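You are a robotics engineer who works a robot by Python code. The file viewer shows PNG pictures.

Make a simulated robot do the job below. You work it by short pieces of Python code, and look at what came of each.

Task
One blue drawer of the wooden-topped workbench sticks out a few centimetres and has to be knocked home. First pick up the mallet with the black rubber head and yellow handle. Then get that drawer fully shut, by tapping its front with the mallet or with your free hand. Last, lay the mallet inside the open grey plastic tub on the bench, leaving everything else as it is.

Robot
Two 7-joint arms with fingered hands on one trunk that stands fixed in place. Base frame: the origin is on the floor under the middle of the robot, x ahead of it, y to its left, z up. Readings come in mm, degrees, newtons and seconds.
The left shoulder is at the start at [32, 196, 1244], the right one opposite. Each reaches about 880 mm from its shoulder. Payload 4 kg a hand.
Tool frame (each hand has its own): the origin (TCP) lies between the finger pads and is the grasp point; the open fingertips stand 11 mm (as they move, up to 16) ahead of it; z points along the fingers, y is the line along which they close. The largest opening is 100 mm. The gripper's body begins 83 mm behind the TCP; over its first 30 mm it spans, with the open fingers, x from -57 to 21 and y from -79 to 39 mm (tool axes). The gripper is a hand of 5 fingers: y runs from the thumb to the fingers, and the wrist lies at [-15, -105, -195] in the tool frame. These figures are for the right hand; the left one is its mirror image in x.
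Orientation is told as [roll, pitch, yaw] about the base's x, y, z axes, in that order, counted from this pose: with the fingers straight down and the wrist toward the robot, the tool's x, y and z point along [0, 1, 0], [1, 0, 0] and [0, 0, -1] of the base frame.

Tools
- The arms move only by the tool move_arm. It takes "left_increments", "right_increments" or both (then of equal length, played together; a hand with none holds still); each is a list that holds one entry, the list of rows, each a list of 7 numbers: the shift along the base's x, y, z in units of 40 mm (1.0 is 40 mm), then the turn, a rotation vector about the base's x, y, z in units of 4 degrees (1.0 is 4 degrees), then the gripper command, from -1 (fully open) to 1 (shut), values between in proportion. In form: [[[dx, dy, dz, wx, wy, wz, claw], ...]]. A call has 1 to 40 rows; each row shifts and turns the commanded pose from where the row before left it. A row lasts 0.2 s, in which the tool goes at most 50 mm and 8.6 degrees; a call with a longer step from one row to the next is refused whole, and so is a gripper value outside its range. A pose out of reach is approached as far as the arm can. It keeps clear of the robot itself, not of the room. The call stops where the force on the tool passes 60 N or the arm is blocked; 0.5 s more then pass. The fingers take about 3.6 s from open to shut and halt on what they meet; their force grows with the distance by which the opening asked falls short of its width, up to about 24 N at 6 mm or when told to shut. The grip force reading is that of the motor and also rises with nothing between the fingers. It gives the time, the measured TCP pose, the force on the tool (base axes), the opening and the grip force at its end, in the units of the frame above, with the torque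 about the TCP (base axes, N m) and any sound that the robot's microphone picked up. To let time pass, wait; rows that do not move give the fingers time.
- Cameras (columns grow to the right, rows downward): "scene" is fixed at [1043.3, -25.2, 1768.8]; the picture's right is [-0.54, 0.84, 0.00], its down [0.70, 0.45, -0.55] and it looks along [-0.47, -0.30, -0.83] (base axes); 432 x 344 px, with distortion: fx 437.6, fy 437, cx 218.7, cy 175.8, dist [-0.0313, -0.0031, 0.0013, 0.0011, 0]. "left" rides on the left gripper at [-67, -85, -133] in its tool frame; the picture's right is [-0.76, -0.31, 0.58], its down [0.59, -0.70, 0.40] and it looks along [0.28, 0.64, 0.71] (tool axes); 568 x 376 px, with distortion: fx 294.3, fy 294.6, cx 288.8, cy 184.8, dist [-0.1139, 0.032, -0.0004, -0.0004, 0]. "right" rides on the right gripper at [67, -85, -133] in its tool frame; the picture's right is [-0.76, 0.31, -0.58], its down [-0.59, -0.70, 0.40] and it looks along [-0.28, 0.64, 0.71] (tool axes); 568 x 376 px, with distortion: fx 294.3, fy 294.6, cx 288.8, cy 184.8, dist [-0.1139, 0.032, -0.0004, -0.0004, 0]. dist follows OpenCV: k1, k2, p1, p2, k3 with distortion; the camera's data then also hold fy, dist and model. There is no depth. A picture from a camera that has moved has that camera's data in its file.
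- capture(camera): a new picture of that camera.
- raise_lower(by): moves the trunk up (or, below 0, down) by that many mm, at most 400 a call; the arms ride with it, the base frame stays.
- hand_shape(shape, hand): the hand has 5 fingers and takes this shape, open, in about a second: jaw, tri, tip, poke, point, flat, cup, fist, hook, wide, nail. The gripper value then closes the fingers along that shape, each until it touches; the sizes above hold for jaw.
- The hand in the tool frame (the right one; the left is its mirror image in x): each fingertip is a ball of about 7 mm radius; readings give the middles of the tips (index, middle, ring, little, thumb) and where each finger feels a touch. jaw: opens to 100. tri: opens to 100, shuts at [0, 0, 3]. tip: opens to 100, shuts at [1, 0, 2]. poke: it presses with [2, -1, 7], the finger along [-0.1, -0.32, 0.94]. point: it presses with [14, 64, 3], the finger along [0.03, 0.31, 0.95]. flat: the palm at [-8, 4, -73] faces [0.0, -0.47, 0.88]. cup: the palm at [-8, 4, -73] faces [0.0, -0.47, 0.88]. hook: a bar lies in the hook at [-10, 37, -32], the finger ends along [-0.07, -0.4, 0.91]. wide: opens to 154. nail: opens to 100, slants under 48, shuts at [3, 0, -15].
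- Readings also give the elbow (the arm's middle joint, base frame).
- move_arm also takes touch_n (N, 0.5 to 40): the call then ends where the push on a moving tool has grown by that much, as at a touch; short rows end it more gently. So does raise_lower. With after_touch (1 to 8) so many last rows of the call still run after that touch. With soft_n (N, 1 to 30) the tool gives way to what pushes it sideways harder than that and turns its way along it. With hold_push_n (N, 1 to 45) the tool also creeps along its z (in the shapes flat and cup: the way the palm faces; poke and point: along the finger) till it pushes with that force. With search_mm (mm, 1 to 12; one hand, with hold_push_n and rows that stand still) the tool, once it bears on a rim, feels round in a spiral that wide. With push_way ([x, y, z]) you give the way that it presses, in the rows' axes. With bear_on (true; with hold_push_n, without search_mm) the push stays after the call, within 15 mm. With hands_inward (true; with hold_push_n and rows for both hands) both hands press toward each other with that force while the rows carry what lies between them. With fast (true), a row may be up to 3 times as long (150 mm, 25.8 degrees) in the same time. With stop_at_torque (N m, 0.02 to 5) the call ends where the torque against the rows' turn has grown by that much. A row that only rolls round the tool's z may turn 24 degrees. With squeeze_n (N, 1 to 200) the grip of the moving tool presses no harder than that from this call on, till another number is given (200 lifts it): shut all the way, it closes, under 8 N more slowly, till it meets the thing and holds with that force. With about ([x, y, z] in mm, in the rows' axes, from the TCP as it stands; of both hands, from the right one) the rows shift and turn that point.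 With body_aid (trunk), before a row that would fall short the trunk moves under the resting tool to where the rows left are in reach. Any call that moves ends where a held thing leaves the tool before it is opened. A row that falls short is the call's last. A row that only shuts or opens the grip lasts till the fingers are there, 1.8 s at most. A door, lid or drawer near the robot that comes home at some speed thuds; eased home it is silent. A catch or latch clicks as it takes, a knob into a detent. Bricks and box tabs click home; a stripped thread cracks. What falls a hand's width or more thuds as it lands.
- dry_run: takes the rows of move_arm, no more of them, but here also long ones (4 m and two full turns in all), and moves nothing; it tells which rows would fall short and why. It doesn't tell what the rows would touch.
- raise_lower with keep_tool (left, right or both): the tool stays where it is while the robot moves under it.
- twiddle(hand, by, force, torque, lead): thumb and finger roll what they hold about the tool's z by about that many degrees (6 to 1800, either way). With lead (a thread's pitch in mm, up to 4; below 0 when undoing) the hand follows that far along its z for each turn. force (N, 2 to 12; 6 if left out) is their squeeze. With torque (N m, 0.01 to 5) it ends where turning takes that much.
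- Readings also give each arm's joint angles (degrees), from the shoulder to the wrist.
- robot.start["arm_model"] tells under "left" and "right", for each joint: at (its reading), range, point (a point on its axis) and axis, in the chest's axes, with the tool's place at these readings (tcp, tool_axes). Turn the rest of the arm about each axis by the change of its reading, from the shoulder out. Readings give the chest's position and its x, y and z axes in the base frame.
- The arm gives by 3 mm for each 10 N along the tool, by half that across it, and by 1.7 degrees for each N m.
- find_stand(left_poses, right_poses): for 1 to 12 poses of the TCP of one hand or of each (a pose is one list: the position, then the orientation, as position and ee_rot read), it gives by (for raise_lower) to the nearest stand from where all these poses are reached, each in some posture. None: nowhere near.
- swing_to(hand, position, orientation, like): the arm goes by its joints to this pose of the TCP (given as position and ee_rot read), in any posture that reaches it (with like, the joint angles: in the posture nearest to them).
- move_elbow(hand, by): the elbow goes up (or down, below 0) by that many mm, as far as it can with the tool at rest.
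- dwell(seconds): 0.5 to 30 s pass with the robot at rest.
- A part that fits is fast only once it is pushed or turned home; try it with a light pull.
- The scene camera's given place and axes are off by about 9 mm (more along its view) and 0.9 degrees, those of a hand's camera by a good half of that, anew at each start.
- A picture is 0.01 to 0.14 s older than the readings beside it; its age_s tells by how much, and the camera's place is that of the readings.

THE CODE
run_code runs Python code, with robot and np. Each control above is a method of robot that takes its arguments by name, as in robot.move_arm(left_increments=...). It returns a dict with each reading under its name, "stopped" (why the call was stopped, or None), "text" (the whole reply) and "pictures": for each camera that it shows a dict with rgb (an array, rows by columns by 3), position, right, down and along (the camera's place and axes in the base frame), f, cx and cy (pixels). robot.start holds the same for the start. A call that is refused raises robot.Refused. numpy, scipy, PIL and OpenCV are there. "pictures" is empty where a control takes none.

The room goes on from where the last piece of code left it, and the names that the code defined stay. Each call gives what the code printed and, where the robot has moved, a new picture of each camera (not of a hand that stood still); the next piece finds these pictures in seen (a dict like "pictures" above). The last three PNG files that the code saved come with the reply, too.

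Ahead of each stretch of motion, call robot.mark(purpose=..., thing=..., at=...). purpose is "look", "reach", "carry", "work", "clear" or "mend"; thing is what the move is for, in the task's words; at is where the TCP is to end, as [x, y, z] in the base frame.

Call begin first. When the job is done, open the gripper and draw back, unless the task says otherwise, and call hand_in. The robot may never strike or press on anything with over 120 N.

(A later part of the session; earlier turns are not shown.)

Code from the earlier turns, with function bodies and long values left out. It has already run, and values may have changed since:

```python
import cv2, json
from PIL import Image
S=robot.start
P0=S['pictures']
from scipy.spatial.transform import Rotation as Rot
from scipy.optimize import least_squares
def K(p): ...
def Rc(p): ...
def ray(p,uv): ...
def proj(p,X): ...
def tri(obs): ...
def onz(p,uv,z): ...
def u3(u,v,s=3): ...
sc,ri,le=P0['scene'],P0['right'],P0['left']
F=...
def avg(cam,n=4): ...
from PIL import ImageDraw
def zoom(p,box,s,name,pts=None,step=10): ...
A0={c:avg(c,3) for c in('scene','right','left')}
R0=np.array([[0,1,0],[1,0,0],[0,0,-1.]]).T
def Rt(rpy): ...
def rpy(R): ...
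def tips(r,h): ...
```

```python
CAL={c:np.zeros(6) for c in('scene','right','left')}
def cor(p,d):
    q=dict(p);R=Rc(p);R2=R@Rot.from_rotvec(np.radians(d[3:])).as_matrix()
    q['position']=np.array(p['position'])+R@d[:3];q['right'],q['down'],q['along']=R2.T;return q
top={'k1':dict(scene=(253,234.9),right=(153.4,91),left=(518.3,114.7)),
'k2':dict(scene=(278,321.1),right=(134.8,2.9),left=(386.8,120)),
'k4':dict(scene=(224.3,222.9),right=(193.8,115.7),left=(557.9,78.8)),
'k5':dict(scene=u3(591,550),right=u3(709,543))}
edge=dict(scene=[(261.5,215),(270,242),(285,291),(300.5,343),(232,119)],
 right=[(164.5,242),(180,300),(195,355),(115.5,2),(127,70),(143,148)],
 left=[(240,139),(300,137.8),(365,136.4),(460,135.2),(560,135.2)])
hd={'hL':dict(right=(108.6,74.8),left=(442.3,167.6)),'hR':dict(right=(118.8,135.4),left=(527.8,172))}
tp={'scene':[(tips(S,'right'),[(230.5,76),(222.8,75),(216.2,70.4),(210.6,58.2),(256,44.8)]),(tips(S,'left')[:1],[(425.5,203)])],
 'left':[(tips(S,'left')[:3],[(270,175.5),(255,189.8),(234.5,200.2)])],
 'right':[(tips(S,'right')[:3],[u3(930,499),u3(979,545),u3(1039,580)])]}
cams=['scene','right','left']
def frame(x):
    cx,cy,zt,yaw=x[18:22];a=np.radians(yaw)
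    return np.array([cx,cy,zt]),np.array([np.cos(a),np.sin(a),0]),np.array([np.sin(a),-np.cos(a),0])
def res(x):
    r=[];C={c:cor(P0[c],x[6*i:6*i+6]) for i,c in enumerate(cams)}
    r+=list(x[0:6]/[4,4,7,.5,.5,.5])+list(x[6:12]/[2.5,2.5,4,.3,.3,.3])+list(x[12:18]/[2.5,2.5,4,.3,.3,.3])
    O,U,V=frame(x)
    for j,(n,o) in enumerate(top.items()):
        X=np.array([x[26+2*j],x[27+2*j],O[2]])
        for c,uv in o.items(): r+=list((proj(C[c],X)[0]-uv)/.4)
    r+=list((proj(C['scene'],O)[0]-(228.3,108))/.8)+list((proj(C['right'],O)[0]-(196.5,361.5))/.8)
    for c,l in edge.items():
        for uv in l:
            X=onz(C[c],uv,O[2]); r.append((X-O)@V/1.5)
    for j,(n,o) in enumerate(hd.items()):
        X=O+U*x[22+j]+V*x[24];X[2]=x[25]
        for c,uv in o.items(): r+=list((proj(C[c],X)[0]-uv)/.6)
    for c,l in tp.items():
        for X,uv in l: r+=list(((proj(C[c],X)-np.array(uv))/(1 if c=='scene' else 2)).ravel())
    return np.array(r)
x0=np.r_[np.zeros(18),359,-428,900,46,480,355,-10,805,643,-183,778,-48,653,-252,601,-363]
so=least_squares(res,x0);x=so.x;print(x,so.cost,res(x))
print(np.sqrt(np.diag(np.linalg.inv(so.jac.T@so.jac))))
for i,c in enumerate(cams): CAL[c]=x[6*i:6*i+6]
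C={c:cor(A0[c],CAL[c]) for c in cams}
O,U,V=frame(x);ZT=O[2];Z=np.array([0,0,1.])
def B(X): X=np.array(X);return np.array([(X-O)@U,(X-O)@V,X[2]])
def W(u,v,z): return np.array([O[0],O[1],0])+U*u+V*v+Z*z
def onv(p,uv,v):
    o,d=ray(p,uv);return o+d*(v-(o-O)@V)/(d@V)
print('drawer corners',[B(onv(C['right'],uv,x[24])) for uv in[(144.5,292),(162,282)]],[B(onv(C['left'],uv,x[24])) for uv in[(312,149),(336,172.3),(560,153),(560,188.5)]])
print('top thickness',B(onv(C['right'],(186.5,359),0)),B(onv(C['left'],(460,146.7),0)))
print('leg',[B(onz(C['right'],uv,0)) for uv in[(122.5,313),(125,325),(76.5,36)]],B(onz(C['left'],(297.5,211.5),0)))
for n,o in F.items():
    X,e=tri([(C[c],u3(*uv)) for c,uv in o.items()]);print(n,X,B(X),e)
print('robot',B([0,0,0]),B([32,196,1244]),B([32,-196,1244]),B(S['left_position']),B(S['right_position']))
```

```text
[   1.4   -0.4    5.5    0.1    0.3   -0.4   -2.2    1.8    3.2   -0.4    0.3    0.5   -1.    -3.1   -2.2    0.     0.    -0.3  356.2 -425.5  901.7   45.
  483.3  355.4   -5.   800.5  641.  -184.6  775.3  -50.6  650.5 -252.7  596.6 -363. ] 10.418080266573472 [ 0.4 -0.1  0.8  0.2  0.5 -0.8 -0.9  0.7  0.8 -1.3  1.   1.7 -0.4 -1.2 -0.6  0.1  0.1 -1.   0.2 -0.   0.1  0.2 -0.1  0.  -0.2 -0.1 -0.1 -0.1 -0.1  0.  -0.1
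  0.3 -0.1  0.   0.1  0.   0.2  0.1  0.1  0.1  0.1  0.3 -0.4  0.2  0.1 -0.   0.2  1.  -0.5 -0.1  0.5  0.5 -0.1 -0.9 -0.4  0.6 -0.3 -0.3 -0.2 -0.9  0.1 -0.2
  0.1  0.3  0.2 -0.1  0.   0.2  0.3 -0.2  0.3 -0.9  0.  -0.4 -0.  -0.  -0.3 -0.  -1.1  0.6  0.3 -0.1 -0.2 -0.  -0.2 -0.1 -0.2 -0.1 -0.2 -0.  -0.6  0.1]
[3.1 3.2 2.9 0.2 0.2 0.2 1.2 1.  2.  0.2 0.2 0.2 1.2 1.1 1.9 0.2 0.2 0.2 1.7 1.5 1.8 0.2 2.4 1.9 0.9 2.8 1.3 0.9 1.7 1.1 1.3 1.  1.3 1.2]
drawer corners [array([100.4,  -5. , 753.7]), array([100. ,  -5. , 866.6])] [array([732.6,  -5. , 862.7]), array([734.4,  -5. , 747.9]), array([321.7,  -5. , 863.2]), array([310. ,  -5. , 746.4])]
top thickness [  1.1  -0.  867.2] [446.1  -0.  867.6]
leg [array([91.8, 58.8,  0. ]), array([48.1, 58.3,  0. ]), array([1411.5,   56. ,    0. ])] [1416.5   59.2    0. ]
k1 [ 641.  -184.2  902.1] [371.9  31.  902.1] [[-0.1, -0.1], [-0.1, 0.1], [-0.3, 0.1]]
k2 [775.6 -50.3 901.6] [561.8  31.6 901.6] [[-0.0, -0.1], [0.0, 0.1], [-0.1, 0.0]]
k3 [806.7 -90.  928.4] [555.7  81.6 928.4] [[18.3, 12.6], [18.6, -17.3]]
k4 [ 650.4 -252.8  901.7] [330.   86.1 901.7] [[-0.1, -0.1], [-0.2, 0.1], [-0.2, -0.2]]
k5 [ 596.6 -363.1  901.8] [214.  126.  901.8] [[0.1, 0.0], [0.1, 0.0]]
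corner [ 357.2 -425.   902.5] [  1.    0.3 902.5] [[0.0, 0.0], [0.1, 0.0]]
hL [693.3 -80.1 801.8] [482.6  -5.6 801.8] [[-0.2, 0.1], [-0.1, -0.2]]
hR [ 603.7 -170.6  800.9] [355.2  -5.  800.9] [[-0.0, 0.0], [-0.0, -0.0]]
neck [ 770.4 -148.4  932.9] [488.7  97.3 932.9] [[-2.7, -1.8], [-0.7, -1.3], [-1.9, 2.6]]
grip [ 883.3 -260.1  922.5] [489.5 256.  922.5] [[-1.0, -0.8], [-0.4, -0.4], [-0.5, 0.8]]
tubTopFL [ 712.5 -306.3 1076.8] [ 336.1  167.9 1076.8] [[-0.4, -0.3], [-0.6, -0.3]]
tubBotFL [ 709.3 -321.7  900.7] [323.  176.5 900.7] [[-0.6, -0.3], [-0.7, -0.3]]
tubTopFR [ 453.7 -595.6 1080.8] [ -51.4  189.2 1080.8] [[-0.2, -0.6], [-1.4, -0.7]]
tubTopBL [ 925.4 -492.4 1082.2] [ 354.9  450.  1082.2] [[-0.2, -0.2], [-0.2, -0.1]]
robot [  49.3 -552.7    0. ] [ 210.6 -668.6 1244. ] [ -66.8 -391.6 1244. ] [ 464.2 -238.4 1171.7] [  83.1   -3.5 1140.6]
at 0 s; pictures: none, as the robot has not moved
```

```python
zoom(A0['scene'],(10,40,200,270),6,'a.png')
s=C['scene']
print('handle edges',[B(onz(s,uv,z)) for uv,z in[((238,282.5),928),((240.5,294.5),928),((175,297.7),922),((177,308.7),922),((106.5,317.5),915),((114,309),915),((116.5,325.5),915)]])
print('head',[B(onz(s,uv,929)) for uv in[(234.7,267),(260,260),(245.7,311),(272.7,305)]])
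for yaw,pit in[(45,0),(45,-20),(30,0),(0,0)]:
    pose=list(W(489,120,922))+[0,pit,yaw]
    try: print(pose,robot.find_stand(right_poses=[pose])['text'])
    except Exception as e: print(e)
for pose in ([900,-196,1100,0,-60,0],[950,-196,1100,0,-60,0],[1000,-196,1000,0,-60,0],[1100,-196,900,0,-60,0],[800,-196,1000,0,0,0],[850,-196,1000,0,0,0],[900,-196,900,0,0,0]):
    print(pose,robot.find_stand(right_poses=[pose]))
```

```text
handle edges [array([478.2,  92.4, 928. ]), array([502.8,  93.4, 928. ]), array([480.1, 219.3, 922. ]), array([502.2, 219. , 922. ]), array([488.5, 354.7, 915. ]), array([475. , 339.1, 915. ]), array([507.7, 337.2, 915. ])]
head [array([445.6,  91.3, 929. ]), array([441.8,  37.4, 929. ]), array([536.4,  91.6, 929. ]), array([536.3,  38. , 929. ])]
[np.float64(786.698914763931), np.float64(-164.32073370674556), np.float64(922.0), 0, 0, 45] by: None
[np.float64(786.698914763931), np.float64(-164.32073370674556), np.float64(922.0), 0, -20, 45] by: -300.0
[np.float64(786.698914763931), np.float64(-164.32073370674556), np.float64(922.0), 0, 0, 30] by: -300.0
[np.float64(786.698914763931), np.float64(-164.32073370674556), np.float64(922.0), 0, 0, 0] by: -300.0
[900, -196, 1100, 0, -60, 0] {'stopped': None, 'text': 'by: -300.0', 'by': -300.0, 'pictures': {}}
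[950, -196, 1100, 0, -60, 0] {'stopped': None, 'text': 'by: None', 'by': None, 'pictures': {}}
[1000, -196, 1000, 0, -60, 0] {'stopped': None, 'text': 'by: None', 'by': None, 'pictures': {}}
[1100, -196, 900, 0, -60, 0] {'stopped': None, 'text': 'by: None', 'by': None, 'pictures': {}}
[800, -196, 1000, 0, 0, 0] {'stopped': None, 'text': 'by: None', 'by': None, 'pictures': {}}
[850, -196, 1000, 0, 0, 0] {'stopped': None, 'text': 'by: None', 'by': None, 'pictures': {}}
[900, -196, 900, 0, 0, 0] {'stopped': None, 'text': 'by: None', 'by': None, 'pictures': {}}
at 0 s; pictures: scene, a.png
```

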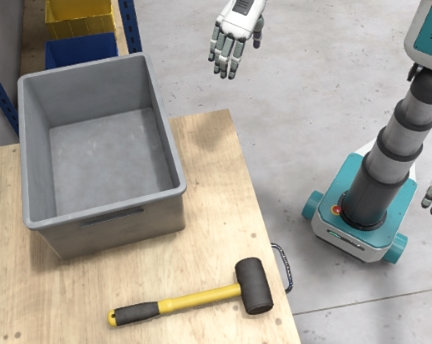

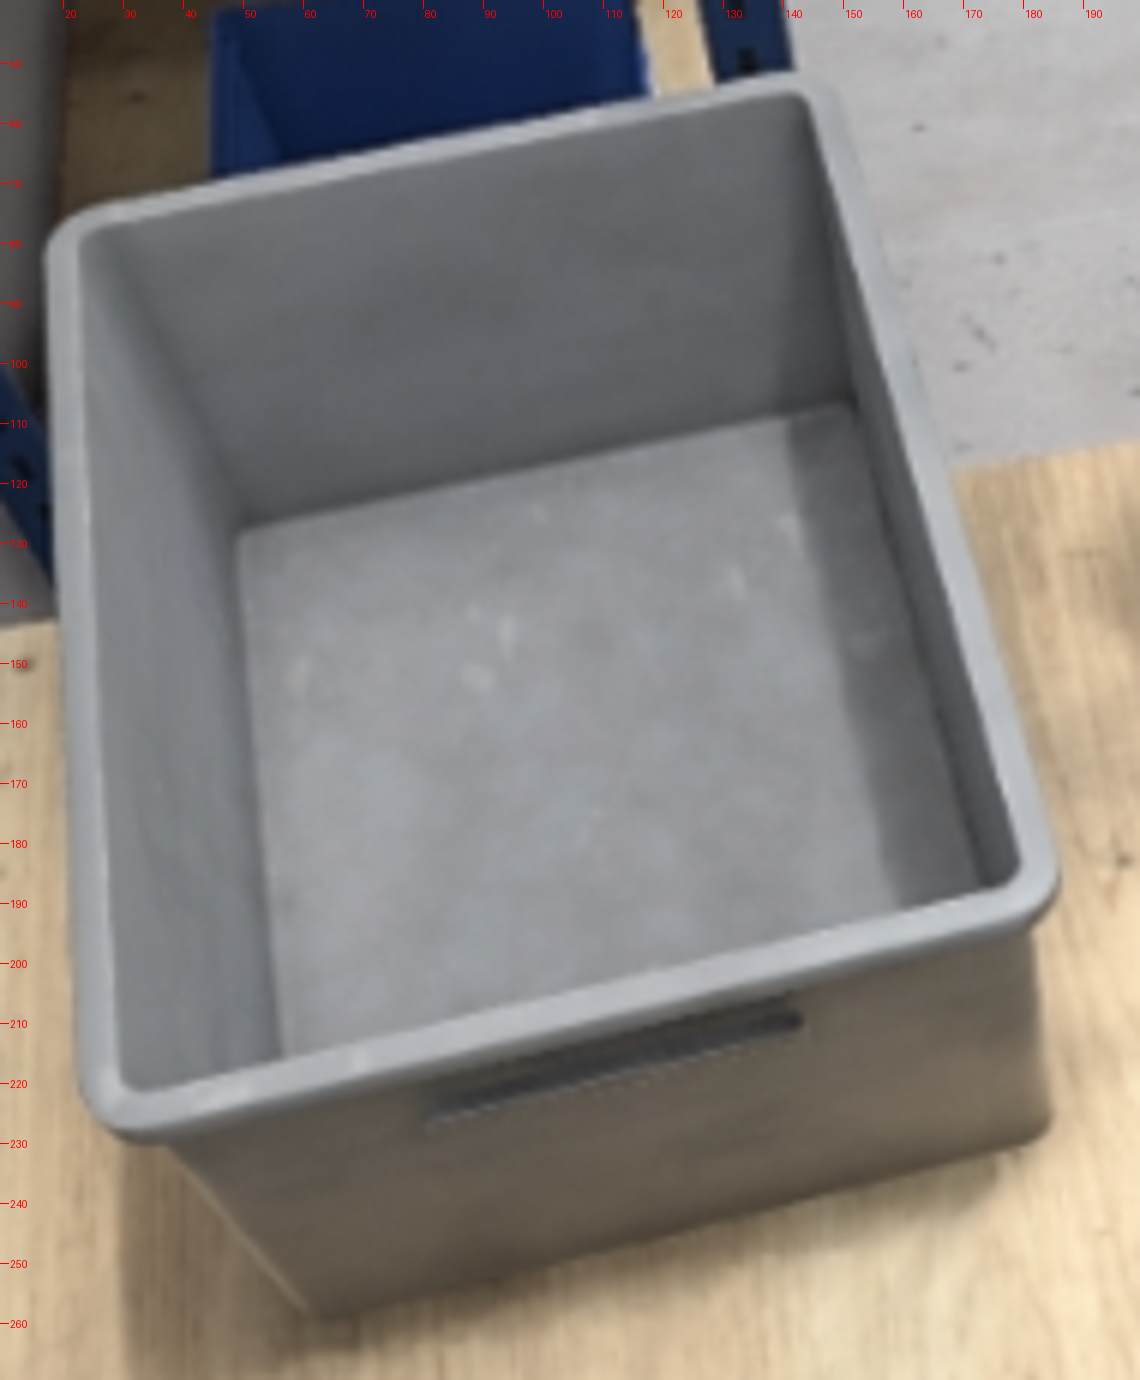

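```python
print('rim inner',[B(onz(s,uv,1082)) for uv in[(22,78.5),(143.5,53.5),(180.5,185),(29.5,222.5)]])
print('rim outer',[B(onz(s,uv,1082)) for uv in[(17,75),(146.5,49.5),(187.5,190),(23,230)]])
print('floor',[B(onz(s,uv,906)) for uv in[(48.5,127.5),(152,105.5),(173,187),(56.5,215)]])
print('outer bottom',[B(onz(s,uv,902)) for uv in[(61,260),(186,228.5)]])
import time
def rows_to(p0,R0_,p1,R1,n,g):
    dp=(np.array(p1)-p0)/n/40; w=np.degrees(Rot.from_matrix(R1@R0_.T).as_rotvec())/n/4
    return [[*map(float,dp),*map(float,w),g] for _ in range(n)]
t=time.time()
r=robot.dry_run(right_increments=[rows_to(np.array(S['right_position']),Rt([0,0,0]),W(489,120,925),Rt([0,-20,45]),4,-1)]);print(r,time.time()-t)
# wrist reach map
wr=np.array([-15,-105,-195.])
for wz in (950,1050,1100,1150,1200,1300):
    out=[]
    for wx in (640,660,680,700,720,740,760):
        R=Rt([0,-30,0]);p=np.array([wx,-196,wz])-R@wr
        out.append(robot.find_stand(right_poses=[[*map(float,p),0,-30,0]])['by'])
    print(wz,out,time.time()-t)
```

```text
rim inner [array([ -23.4,  469.4, 1082. ]), array([ -47.3,  195.5, 1082. ]), array([ 327.3,  171.8, 1082. ]), array([ 348.7,  444.4, 1082. ])]
rim outer [array([ -37.3,  480.8, 1082. ]), array([ -59.7,  187.1, 1082. ]), array([ 340.7,  161.1, 1082. ]), array([ 361.3,  455.3, 1082. ])]
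floor [array([-28.8, 465.3, 906. ]), array([-48. , 196.4, 906. ]), array([216. , 182.2, 906. ]), array([234.4, 448.1, 906. ])]
outer bottom [array([343.6, 441.6, 902. ]), array([325.9, 171.2, 902. ])]
{'stopped': None, 'text': 'right hand would fall short: row 4 (row 4: the arm is stretched; short by 15.0 mm and 2.0 degrees; the last pose is in reach with the trunk moved by -50.0 mm; with body_aid the robot looks for a place from which the rows are in reach)\nright fingertips at the last pose, as now bent (base frame): [[818.0, -124.0, 943.0], [833.0, -134.0, 940.0], [844.0, -147.0, 944.0], [847.0, -165.0, 962.0], [748.0, -203.0, 902.0]]', 'right hand would fall short': 'row 4 (row 4: the arm is stretched; short by 15.0 mm and 2.0 degrees; the last pose is in reach with the trunk moved by -50.0 mm; with body_aid the robot looks for a place from which the rows are in reach)', 'right fingertips at the last pose, as now bent (base frame)': [[818.0, -124.0, 943.0], [833.0, -134.0, 940.0], [844.0, -147.0, 944.0], [847.0, -165.0, 962.0], [748.0, -203.0, 902.0]], 'pictures': {}} 0.35989904403686523
950 [-400.0, -400.0, -400.0, -400.0, -400.0, -400.0, -400.0] 0.7004673480987549
1050 [-400.0, -400.0, -400.0, -400.0, -400.0, None, None] 1.0295584201812744
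1100 [-300.0, -300.0, -300.0, -300.0, None, None, None] 1.3616783618927002
1150 [-200.0, -200.0, -200.0, None, None, None, None] 1.7024250030517578
1200 [-100.0, -200.0, -200.0, None, None, None, None] 2.0974764823913574
1300 [0.0, None, None, None, None, None, None] 2.490952730178833
at 0 s; pictures: scene
```

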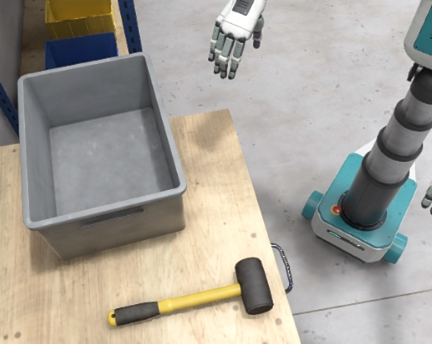

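```python
import re
def dr(p,R):
    r=robot.dry_run(right_increments=[rows_to(np.array(S['right_position']),Rt([0,0,0]),p,R,2,-1)])
    tx=r['text'].split('\n')[0]
    m=re.search(r'trunk moved by (-?[\d.]+)',tx);sh=re.search(r'short by ([\d.]+)',tx)
    return (sh.group(1) if sh else 'ok', m.group(1) if m else None)
t=time.time()
for wz in (1080,1120,1160):
    out=[]
    for wx in range(660,780,10):
        R=Rt([0,-30,0]);p=np.array([wx,-196,wz])-R@wr
        out.append((wx,)+dr(p,R))
    print(wz,out,time.time()-t)
```

```text
1080 [(660, 'ok', None), (670, 'ok', None), (680, '6.0', '-50.0'), (690, '18.0', '-50.0'), (700, '29.0', '-100.0'), (710, '41.0', '-150.0'), (720, '51.0', '-150.0'), (730, '62.0', '-200.0'), (740, '73.0', '-250.0'), (750, '85.0', '-300.0'), (760, '96.0', '-400.0'), (770, '108.0', None)] 4.877498388290405
1120 [(660, 'ok', None), (670, 'ok', None), (680, 'ok', None), (690, '8.0', '-50.0'), (700, '20.0', '-100.0'), (710, '31.0', '-100.0'), (720, '42.0', '-150.0'), (730, '54.0', '-200.0'), (740, '65.0', '-300.0'), (750, '76.0', None), (760, '88.0', None), (770, '100.0', None)] 9.023668766021729
1160 [(660, 'ok', None), (670, 'ok', None), (680, 'ok', None), (690, 'ok', None), (700, '12.0', '-50.0'), (710, '24.0', '-100.0'), (720, '35.0', '-150.0'), (730, '47.0', '-300.0'), (740, '59.0', None), (750, '70.0', None), (760, '82.0', None), (770, '94.0', None)] 12.968798398971558
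at 0 s; pictures: scene
```

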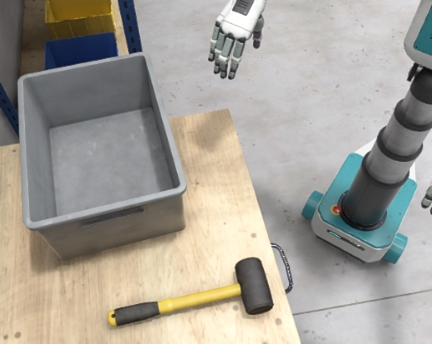

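```python
G=W(490.5,117,922)
robot.mark(purpose='reach',thing='mallet',at=[float(a) for a in G])
last=robot.raise_lower(by=-150);print(last['text'])
```

```text
clock: 2.4
left_position: [515.1, 71.7, 1021.9]
left_ee_rot: [0.0, 0.0, 0.0]
left_ft_force: [-0.4, -0.1, 0.2]
left_moment: [-0.02, -0.03, -0.01]
left_grip_width: 99.7
left_finger_force: 0.0
left_shape: jaw
left_fingertips: [[-5.8, 55.3, 1.4], [11.4, 56.7, 4.0], [28.4, 58.0, 0.3], [43.0, 53.5, -20.4], [0.3, -57.6, 2.7]]
left_joint angles: [83.2, 29.3, -50.1, 119.0, 53.3, -115.1, 65.3]
left_elbow: [364.7, 345.1, 1035.8]
right_position: [411.6, -365.6, 990.8]
right_ee_rot: [0.0, 0.0, 0.0]
right_ft_force: [0.6, -0.6, 0.2]
right_moment: [-0.02, -0.03, 0.02]
right_grip_width: 99.7
right_finger_force: 0.1
right_shape: jaw
right_fingertips: [[6.6, 55.1, -0.1], [-11.0, 56.6, 3.1], [-27.6, 56.7, 0.3], [-43.6, 53.2, -20.9], [-0.2, -58.4, 2.6]]
right_joint angles: [43.4, 108.5, -26.2, 132.5, 86.0, -57.7, 39.4]
right_elbow: [24.8, -525.2, 1189.3]
trunk travel left (down, up): [-292.0, 455.0]
chest position: [38.8, -0.5, 1095.2]
chest axes: [[0.9917, 0.0, -0.1286], [0.0001, 1.0, 0.0001], [0.1286, -0.0001, 0.9917]]
at 2 s; pictures: scene, right, left
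```

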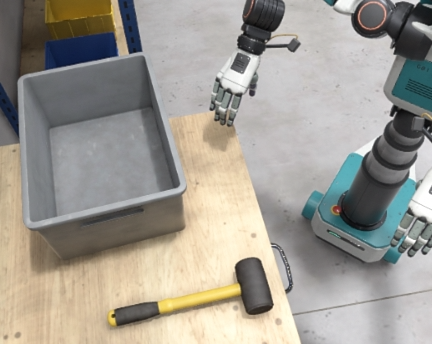

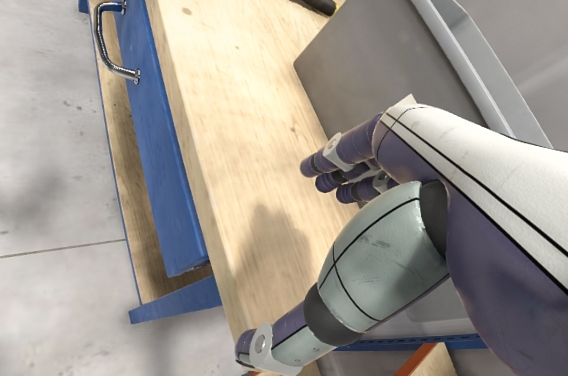

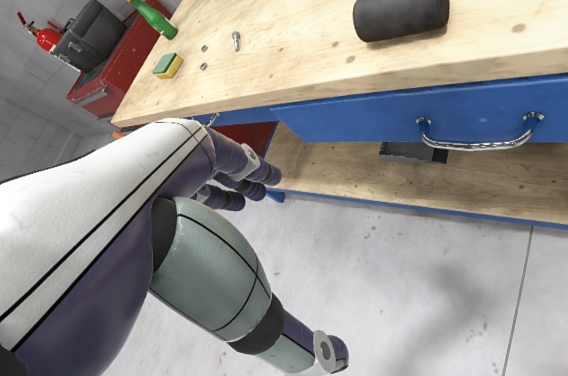

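```python
A1={c:avg(c,3) for c in cams};C1={c:cor(A1[c],CAL[c]) for c in cams};S1=last
Rr=Rt(last['right_ee_rot']);pr=np.array(last['right_position'])
pw=pr+Rr@wr;pc=pr+Rr@[67,-85,-133]
print(proj(C1['scene'],[pw,pc]),(pw-C1['scene']['position'])@C1['scene']['along']/437)
zoom(C1['scene'],(195,0,432,140),6,'a.png',proj(C1['scene'],[pw,pc,*tips(last,'right')]))
zoom(C1['left'],(170,80,340,170),8,'b.png')
zoom(C1['right'],(110,220,260,350),7,'c.png')
```

```text
[[261.9  12. ]
 [287.7  54. ]] 2.1299496715403263
at 2 s; pictures: a.png, b.png, c.png
```

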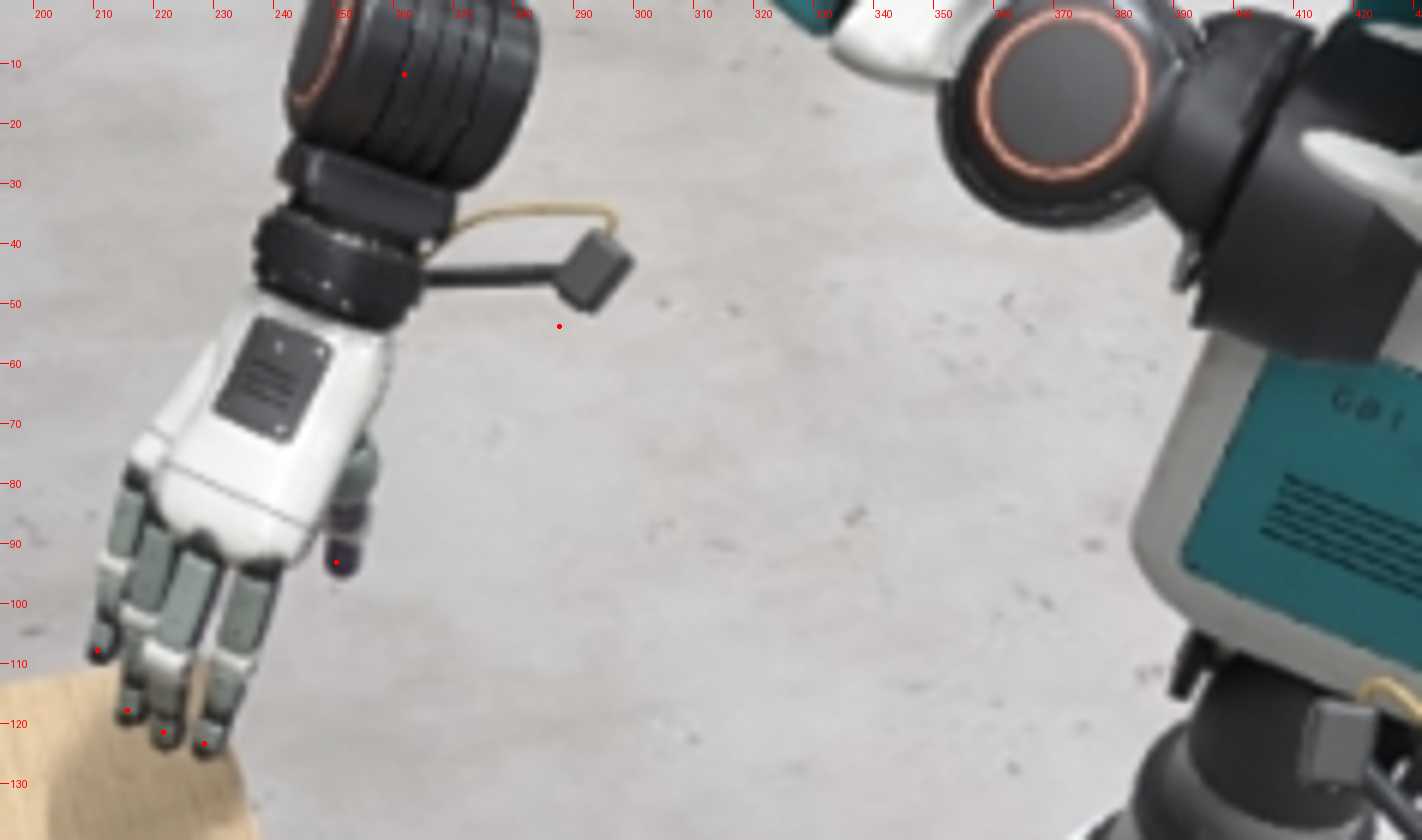

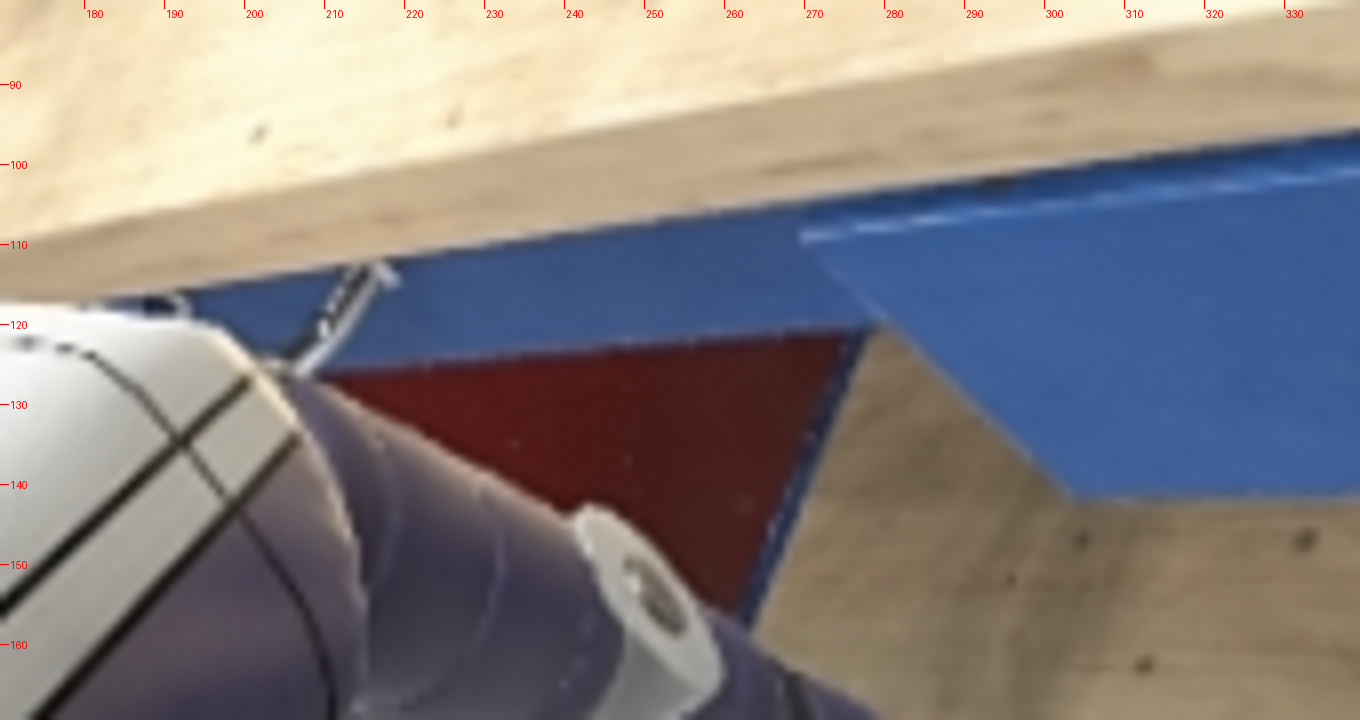

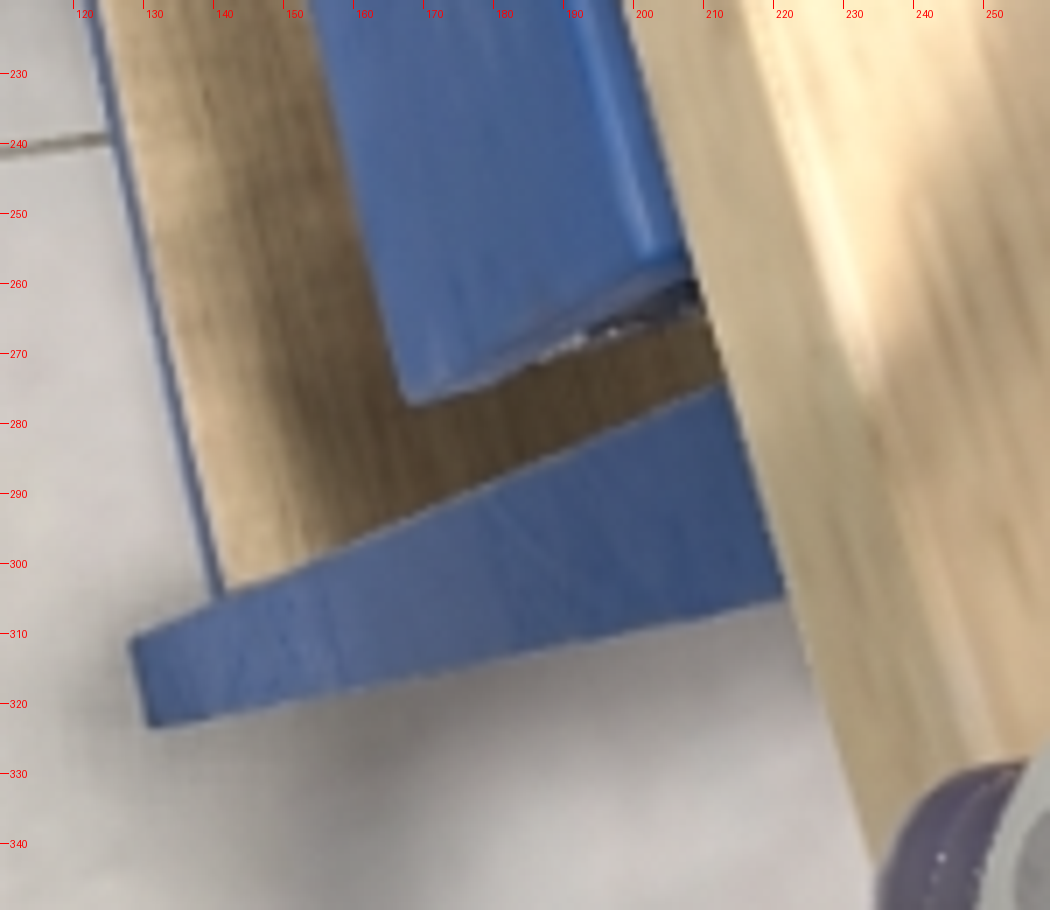

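```python
Xb,e=tri([(C['left'],(336,172.3)),(C1['left'],(303.3,141.5))]);print('open drawer BL',B(Xb),e)
Xb,e=tri([(C['right'],(144.5,292)),(C1['right'],(167.5,277.5))]);print('open drawer BR',B(Xb),e)
print(B(onv(C1['left'],(303.3,141.5),-5)),B(onv(C1['left'],(269.5,109),-5)))
print('shut drawer bottom edge',[B(onz(C1['left'],uv,748)) for uv in[(212,126),(245,123),(275,120.3)]],[B(onz(C['left'],uv,748)) for uv in[(260,150.2),(310,150.6)]])
AM=S['arm_model']
def fk(h,q,chest):
    m=AM[h];R=np.eye(3);t=np.zeros(3);pts=[];axs=[]
    cp,cR=chest
    for i in range(7):
        a=np.array(m['axis'][i]);a=a/np.linalg.norm(a);p=np.array(m['point'][i])
        pts.append(cp+cR@(R@p+t));axs.append(cR@R@a)
        Ri=Rot.from_rotvec(a*np.radians(q[i]-m['at'][i])).as_matrix()
        t=t+R@(p-Ri@p);R=R@Ri
    return cp+cR@(R@np.array(m['tcp'])+t),cR@R@np.array(m['tool_axes']).T,np.array(pts),np.array(axs)
def chest(r): return np.array(r['chest position']),np.array(r['chest axes']).T
p,R,pts,axs=fk('right',last['right_joint angles'],chest(last));print(p,rpy(R),pts)
def RV(a,deg): return Rot.from_rotvec(np.array(a)*np.radians(deg)).as_matrix()
def Rg(rho,th): return RV(U,-th)@RV(V,rho)@Rt([0,0,45])
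print(Rg(-10,15)[:,2]@U,Rg(-10,15)[:,2]@V)
TC=W(151.3,320.3,0);ang=np.radians(-3.9);TA=U*np.cos(ang)+V*np.sin(ang);TB=-U*np.sin(ang)+V*np.cos(ang)
def T(X): X=np.array(X);return np.stack([(X-TC)@TA,(X-TC)@TB,X[...,2]],-1)
def TW(a,b,z): return TC+TA*a+TB*b+Z*z
def dtub(X):
    t=T(X);a=np.abs(t[...,0]);b=np.abs(t[...,1])
    dout=np.hypot(np.maximum(a-201,0),np.maximum(b-150,0));din=np.maximum(np.minimum(185-a,135-b),0)
    return np.hypot(dout+din,np.maximum(t[...,2]-1083,0))
def sh(by): return np.array([31.6-by*0.176,-196.6,1243+by])
for rho in(0,-5,-10,-15):
  for th in(10,15,20):
    R=Rg(rho,th);w=G+R@wr
    best=None
    for phi in range(55,101,5):
      Rp=RV(Z,-phi)
      outl=np.array([W(440,37,929),W(541,37,929),W(440,92,929),W(541,92,929),W(475,345,915),W(507,345,915),W(490,356,915)])-G
      for a in range(0,120,5):
        for b in range(-80,60,5):
          p=TW(a,b,926);o=T(p+outl@Rp.T)
          if np.abs(o[:,0]).max()>183-18 or np.abs(o[:,1]).max()>133-18: continue
          w2=p+Rp@R@wr;d=np.linalg.norm(w2-sh(-100))
          if d>640: continue
          cc=dtub(p+Rp@R@[74,-101,-151])-18;cw=dtub(w2)-45
          sc_=min(cc,cw)
          if best is None or sc_>best[0]: best=(sc_,phi,a,b,d,cc,cw,*T(w2))
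    print(rho,th,'pick reach',round(np.linalg.norm(w-sh(-150))),np.array(best))
```

```text
open drawer BL [745.2   1.  732.6] [[-0.2, 0.2], [0.3, -0.3]]
open drawer BR [101.   -3.4 745.5] [[-0.1, -0.1], [0.1, 0.1]]
[737.3  -5.  741.7] [734.8  -5.  857.6]
shut drawer bottom edge [array([1092.8,   48.7,  748. ]), array([945.1,  48.9, 748. ]), array([838.3,  49.4, 748. ])] [array([1029.6,   52.9,  748. ]), array([834.9,  53.2, 748. ])]
[ 411.6 -365.1  990.7] [-0.   0.   0.1] [[  58.2 -125.6 1093. ]
 [  58.2 -196.6 1093. ]
 [  38.9 -294.2 1119.4]
 [  23.7 -526.3 1186.7]
 [ 124.9 -496.  1193. ]
 [ 306.5 -380.2 1185.6]
 [ 339.5 -380.2 1141.8]]
-0.17364817766693033 0.25488700224417876
0 10 pick reach 641 [  -5.2   85.    75.   -60.   601.4   -5.2   -4.4   92.1 -165.4 1120.6]
0 15 pick reach 628 [  -6.4   85.    75.   -60.   608.4   -4.9   -6.4  109.  -165.7 1118.2]
0 20 pick reach 616 [  -9.7   90.    80.   -65.   622.2   -7.9   -9.7  139.7 -166.2 1114.4]
-5 10 pick reach 652 [ -11.2   55.    40.   -30.   620.1  -11.2    4.8   12.4 -115.7 1128.9]
-5 15 pick reach 639 [  -4.9   55.    40.   -30.   615.8   -4.9   -0.5   27.5 -124.8 1126.3]
-5 20 pick reach 627 [  -5.2   55.    45.   -25.   618.5   -4.1   -5.2   47.3 -128.7 1122.3]
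-10 10 pick reach 664 [ -13.1   85.    75.   -55.   639.3  -13.1    8.6   95.5 -125.  1135.7]
-10 15 pick reach 651 [ -16.1   55.    40.   -30.   632.9  -16.1   10.8   38.3 -110.2 1133. ]
-10 20 pick reach 639 [ -10.    55.    40.   -30.   629.2  -10.     3.3   53.6 -119.5 1128.7]
-15 10 pick reach 677 None
-15 15 pick reach 664 None
-15 20 pick reach 652 None
at 2 s; pictures: none, as the robot has not moved
```

```python
from scipy.optimize import minimize
th_=np.linspace(0,2*np.pi,16,endpoint=False)
MAL=np.array([W(490.5+su,65+r_*np.cos(t),929.2+r_*np.sin(t)) for su,r_ in((-51,24),(-47,27.5),(47,27.5),(51,24)) for t in th_]+[W(491+16*np.cos(t),343,914+12.3*np.sin(t)) for t in th_]+[W(490,356,914)])
COM=W(490.5,105,927)
FLOOR=906
def clear(z,Rgr,Gp,det=False):
    a,b,phi,ro,pi_,by=z
    Rp=RV(Z,-phi)@RV(U,pi_)@RV(V,ro)
    o=(MAL-Gp)@Rp.T;p=TW(a,b,FLOOR-o[:,2].min());o=T(p+o);R=Rp@Rgr
    w=p+R@wr;s_=sh(by)
    fa=w+np.outer(np.linspace(0,150,11),(s_-w)/np.linalg.norm(s_-w))
    c=np.r_[182-o[:,0].max(),182+o[:,0].min(),132-o[:,1].max(),132+o[:,1].min(),dtub(p+R@[74,-101,-151])-18,dtub(p+R@[67,-85,-133])-5,dtub(p+R@[-15,-60,-140])-32,dtub(fa).min()-44]
    drop=(p+Rp@(COM-Gp))[2]-(927+FLOOR-901.7);d=np.linalg.norm(w-s_)
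    if det: return p,R,c,drop,d,T(w)
    return c,drop,d
def opt(Rgr,Gp,D,starts,dmax=650):
    out=[]
    for z0 in starts:
        cons=dict(type='ineq',fun=lambda y:(lambda c,dp,d:np.r_[c-y[6],D-dp,dmax-d])(*clear(y[:6],Rgr,Gp)))
        r=minimize(lambda y:-y[6]+0.002*y[4]**2+0.0005*y[3]**2,np.r_[z0,-10],constraints=[cons],method='SLSQP',bounds=[(None,None)]*3+[(-35,35),(-10,10),(-280,-30),(None,None)],options=dict(maxiter=60))
        c,dp,d=clear(r.x[:6],Rgr,Gp)
        if dp<D+.5 and d<dmax+1: out.append(np.r_[c.min(),r.x[:6],dp])
    return max(out,key=lambda v:v[0]) if out else None
t=time.time()
for rho,th in[(5,8),(0,7),(-5,11),(-10,15),(-15,20)]:
    print(rho,th,'pick',np.linalg.norm(G+Rg(rho,th)@wr-sh(-150)).round(),dtub(G+Rg(rho,th)@wr).round())
    for D in(1,8,16):
        print('   ',D,opt(Rg(rho,th),G,D,[[45,-10,58,-3,0,-150],[70,-40,80,-3,0,-150]]),opt(Rg(rho,th),G,D,[[-45,-30,-58,-10,0,-200],[-70,-60,-85,-10,0,-200]]),round(time.time()-t))
```

```text
5 8 pick 636.0 63.0
    1 [  -9.4   70.   -44.    78.7   -1.4    0.2 -150.     1. ] [ -27.8  -23.4  -70.3  -19.8   -0.    -1.4 -215.3    1. ] 0
    8 [  -5.    45.   -23.6   49.7   -4.1   -0.3 -149.6    3.5] [ -21.6  -22.5  -61.8  -28.6   -1.8  -10.  -207.7    8. ] 0
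    16 [  -5.    45.   -23.6   49.7   -4.1   -0.3 -149.6    3.5] [  -0.9  -96.   -82.4 -103.8  -27.6    4.  -172.3   16. ] 1
0 7 pick 648.0 74.0
    1 [  -5.    70.   -44.8   73.6   -0.1    0.1 -150.     0.5] [ -27.6  -45.3  -69.8  -20.4   -0.    -1.4 -204.7    1. ] 1
    8 [  -5.    70.   -42.2   71.2   -0.1   -0.  -150.     0.1] [ -20.   -38.2  -60.   -30.5   -1.8  -10.  -195.7    8. ] 1
    16 [  -5.    70.   -42.2   71.2   -0.1   -0.  -150.     0.1] [  16.5  -78.5  -64.9 -103.8  -27.6    4.  -172.8   16. ] 1
-5 11 pick 649.0 98.0
    1 [   5.4   62.2  -24.2   84.1   -1.4    0.2 -102.9    1. ] [ -23.2  -55.1  -63.3  -28.    -0.    -1.4 -198.     1. ] 2
    8 [   9.7   65.6  -18.5   81.8   -2.3    1.9 -146.1    8. ] [ -11.9  -38.9  -51.8  -38.3   -1.8  -10.  -195.1    8. ] 2
    16 [  14.5   70.4  -65.    87.3  -14.     3.9 -188.5   16. ] [  21.4  -72.1  -48.2 -106.9  -27.6    4.  -172.7   16. ] 2
-10 15 pick 651.0 122.0
    1 [   3.2   58.8  -25.5   79.8    1.3    0.2 -147.6    1. ] [ -14.9  -56.4  -54.4  -36.7    0.    -1.4 -198.5    1. ] 3
    8 [   6.7   61.5  -14.    79.     4.2    2.  -142.3    8. ] [  -1.1  -24.4  -42.6  -46.4   -1.8  -10.  -174.2    8. ] 3
    16 [  10.6   64.2   -4.1   78.3    6.5    3.9 -146.8   16. ] [  26.7  -56.3  -24.2  -67.7  -27.6    4.  -129.    16. ] 3
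-15 20 pick 652.0 147.0
    1 [  -2.9   51.8  -40.9   78.1    1.4    0.2 -217.6    1. ] [  -1.6  -36.2  -43.   -46.6    0.    -1.4 -168.7    1. ] 3
    8 [   3.4   55.9  -14.    75.7    8.8    2.  -152.7    8. ] [  12.   -40.5  -32.5  -55.8  -12.2    2.  -170.4    8. ] 4
    16 [   7.6   58.7   -1.7   74.8   12.2    3.9 -143.7   16. ] [  25.7  -47.2  -22.9  -63.7  -26.9    4.  -102.4   16. ] 4
at 2 s; pictures: none, as the robot has not moved
```

```python
from scipy.spatial.transform import Slerp
from scipy.interpolate import PchipInterpolator
def pose(h,r=None):
    r=r or last;return np.array(r[h+'_position'],float),Rt(r[h+'_ee_rot'])
def path(keys,n,ts=None,ease=True):
    """keys: (p,R,g); returns n sampled poses after the first"""
    ts=np.linspace(0,1,len(keys)) if ts is None else np.array(ts,float)
    s=np.linspace(0,1,n+1)
    if ease: s=0.4*s+0.6*(3*s**2-2*s**3)
    s=np.clip(s,0,1)
    P=PchipInterpolator(ts,np.array([k[0] for k in keys]))(s)
    Rs=Slerp(ts,Rot.from_matrix([k[1] for k in keys]))(s).as_matrix()
    g=np.interp(s,ts,[k[2] for k in keys]);return list(zip(P,Rs,g))
def rows(pl):
    return [[[*map(float,(b[0]-a[0])/40),*map(float,np.degrees(Rot.from_matrix(b[1]@a[1].T).as_rotvec())/4),float(b[2])] for a,b in zip(pl,pl[1:])]]
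def brief(r,hs=('left','right')):
    for l in r['text'].split('\n'):
        if any(l.startswith(h+'_') for h in('left','right') if h not in hs): continue
        print(l)
    print('stopped:',r['stopped'])
G=W(490.5,121,922);RG=Rg(-7,12)
PRE=W(480,105,990)
p,R=pose('right')
pl=path([(p,R,-1),(PRE,RG,-0.3)],16)
pl2=path([(PRE,RG,-.3),(G,RG,-.3)],4)
print(robot.dry_run(right_increments=rows(pl+pl2[1:]))['text'])
HP=np.array([[-58,60,-20],[-40,67,0],[-58,20,-70],[-58,-40,-127],[-45,-80,-140]])
for p_,R_,g in pl+pl2[1:]: print(B(p_),dtub(p_+HP@R_.T).min().round(),dtub(p_+R_@wr).round(),np.linalg.norm(p_+R_@wr-sh(-150)).round())
for D in(1,8): print(opt(RG,G,D,[[45,-10,58,-3,0,-150],[70,-40,80,-3,0,-150]],653))
```

```text
every row is in reach
right fingertips at the last pose, as now bent (base frame): [[825.0, -122.0, 913.0], [838.0, -133.0, 913.0], [849.0, -144.0, 920.0], [856.0, -152.0, 944.0], [747.0, -204.0, 925.0]]
[ 81.5  -3.1 990.8] 94.0 267.0 323.0
[ 94.2   0.3 990.8] 90.0 262.0 329.0
[111.7   5.1 990.7] 84.0 256.0 339.0
[133.5  11.  990.7] 77.0 247.0 351.0
[158.7  17.8 990.6] 69.0 238.0 368.0
[186.8  25.4 990.6] 60.0 227.0 387.0
[216.9  33.6 990.5] 51.0 216.0 409.0
[248.5  42.2 990.5] 42.0 205.0 434.0
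[280.8  50.9 990.4] 33.0 193.0 460.0
[313.   59.7 990.3] 27.0 182.0 488.0
[344.6  68.3 990.3] 39.0 172.0 515.0
[374.7  76.4 990.2] 57.0 163.0 543.0
[402.8  84.  990.2] 69.0 155.0 569.0
[428.   90.9 990.1] 81.0 148.0 593.0
[449.8  96.8 990.1] 89.0 146.0 614.0
[467.4 101.6 990. ] 97.0 147.0 631.0
[480. 105. 990.] 105.0 149.0 643.0
[482.  108.1 976.8] 99.0 139.0 645.0
[485.2 113.  956. ] 91.0 124.0 648.0
[488.5 117.9 935.2] 89.0 110.0 652.0
[490.5 121.  922. ] 89.0 104.0 654.0
[   7.    59.5  -25.5   82.6   -1.4    0.2 -112.8    1. ]
[  10.7   62.4  -19.3   81.    -1.4    1.9 -142.9    8. ]
at 2 s; pictures: scene
```

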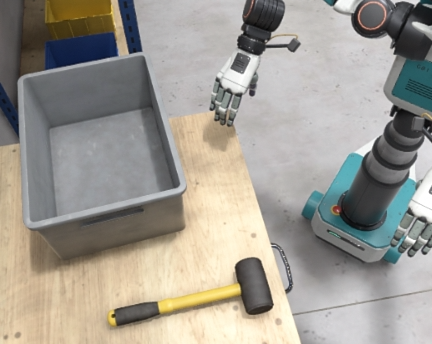

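```python
robot.mark(purpose='reach',thing='mallet',at=[float(a) for a in G])
p,R=pose('right')
pl=path([(p,R,-1),(W(300,45,991),Slerp([0,1],Rot.from_matrix([R,RG]))(.54).as_matrix(),-.65),(PRE,RG,-0.25)],16,[0,.54,1])
last=robot.move_arm(right_increments=rows(pl));brief(last,('right',))
C2={c:cor(avg(c,3),CAL[c]) for c in cams};S2=last
print([B(t) for t in tips(last,'right')])
HL=np.array([W(490.5+d,v,929.2-(v-65)*15.2/278) for v in(95,121,150,180,210) for d in(-12,0,12)])
zoom(C2['right'],(60,100,420,376),4,'a.png',proj(C2['right'],np.r_[HL,MAL]),20)
zoom(C2['scene'],(140,170,340,344),6,'b.png',proj(C2['scene'],np.r_[HL,tips(last,'right')]))
```

```text
clock: 6.2
right_position: [770.3, -159.9, 988.4]
right_ee_rot: [-12.0, 6.8, 43.4]
right_ft_force: [0.5, -0.4, -0.5]
right_moment: [-0.03, -0.02, 0.03]
right_grip_width: 62.5
right_finger_force: 0.1
right_shape: jaw
right_fingertips: [[5.7, 37.8, 4.3], [-10.5, 38.4, 3.7], [-26.6, 39.1, 1.4], [-42.7, 40.0, -14.4], [-0.5, -37.5, 2.8]]
right_joint angles: [93.4, 13.7, -45.0, 39.4, 56.0, -81.1, -31.5]
right_elbow: [398.9, -254.3, 1087.8]
right joints allow a turn about the tool's z of: [100.0, -10.0]
trunk travel left (down, up): [-292.0, 455.0]
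chest position: [38.3, -0.0, 1094.8]
chest axes: [[0.9916, 0.0, -0.1294], [0.0, 1.0, 0.0001], [0.1294, -0.0001, 0.9916]]
stopped: None
[array([517.6, 101.6, 978.6]), array([518.2, 117.4, 982.4]), array([519.1, 132.7, 987.9]), array([ 521.9,  145.2, 1006.5]), array([443. , 105.3, 990.2])]
at 6 s; pictures: scene, right, a.png, b.png
```

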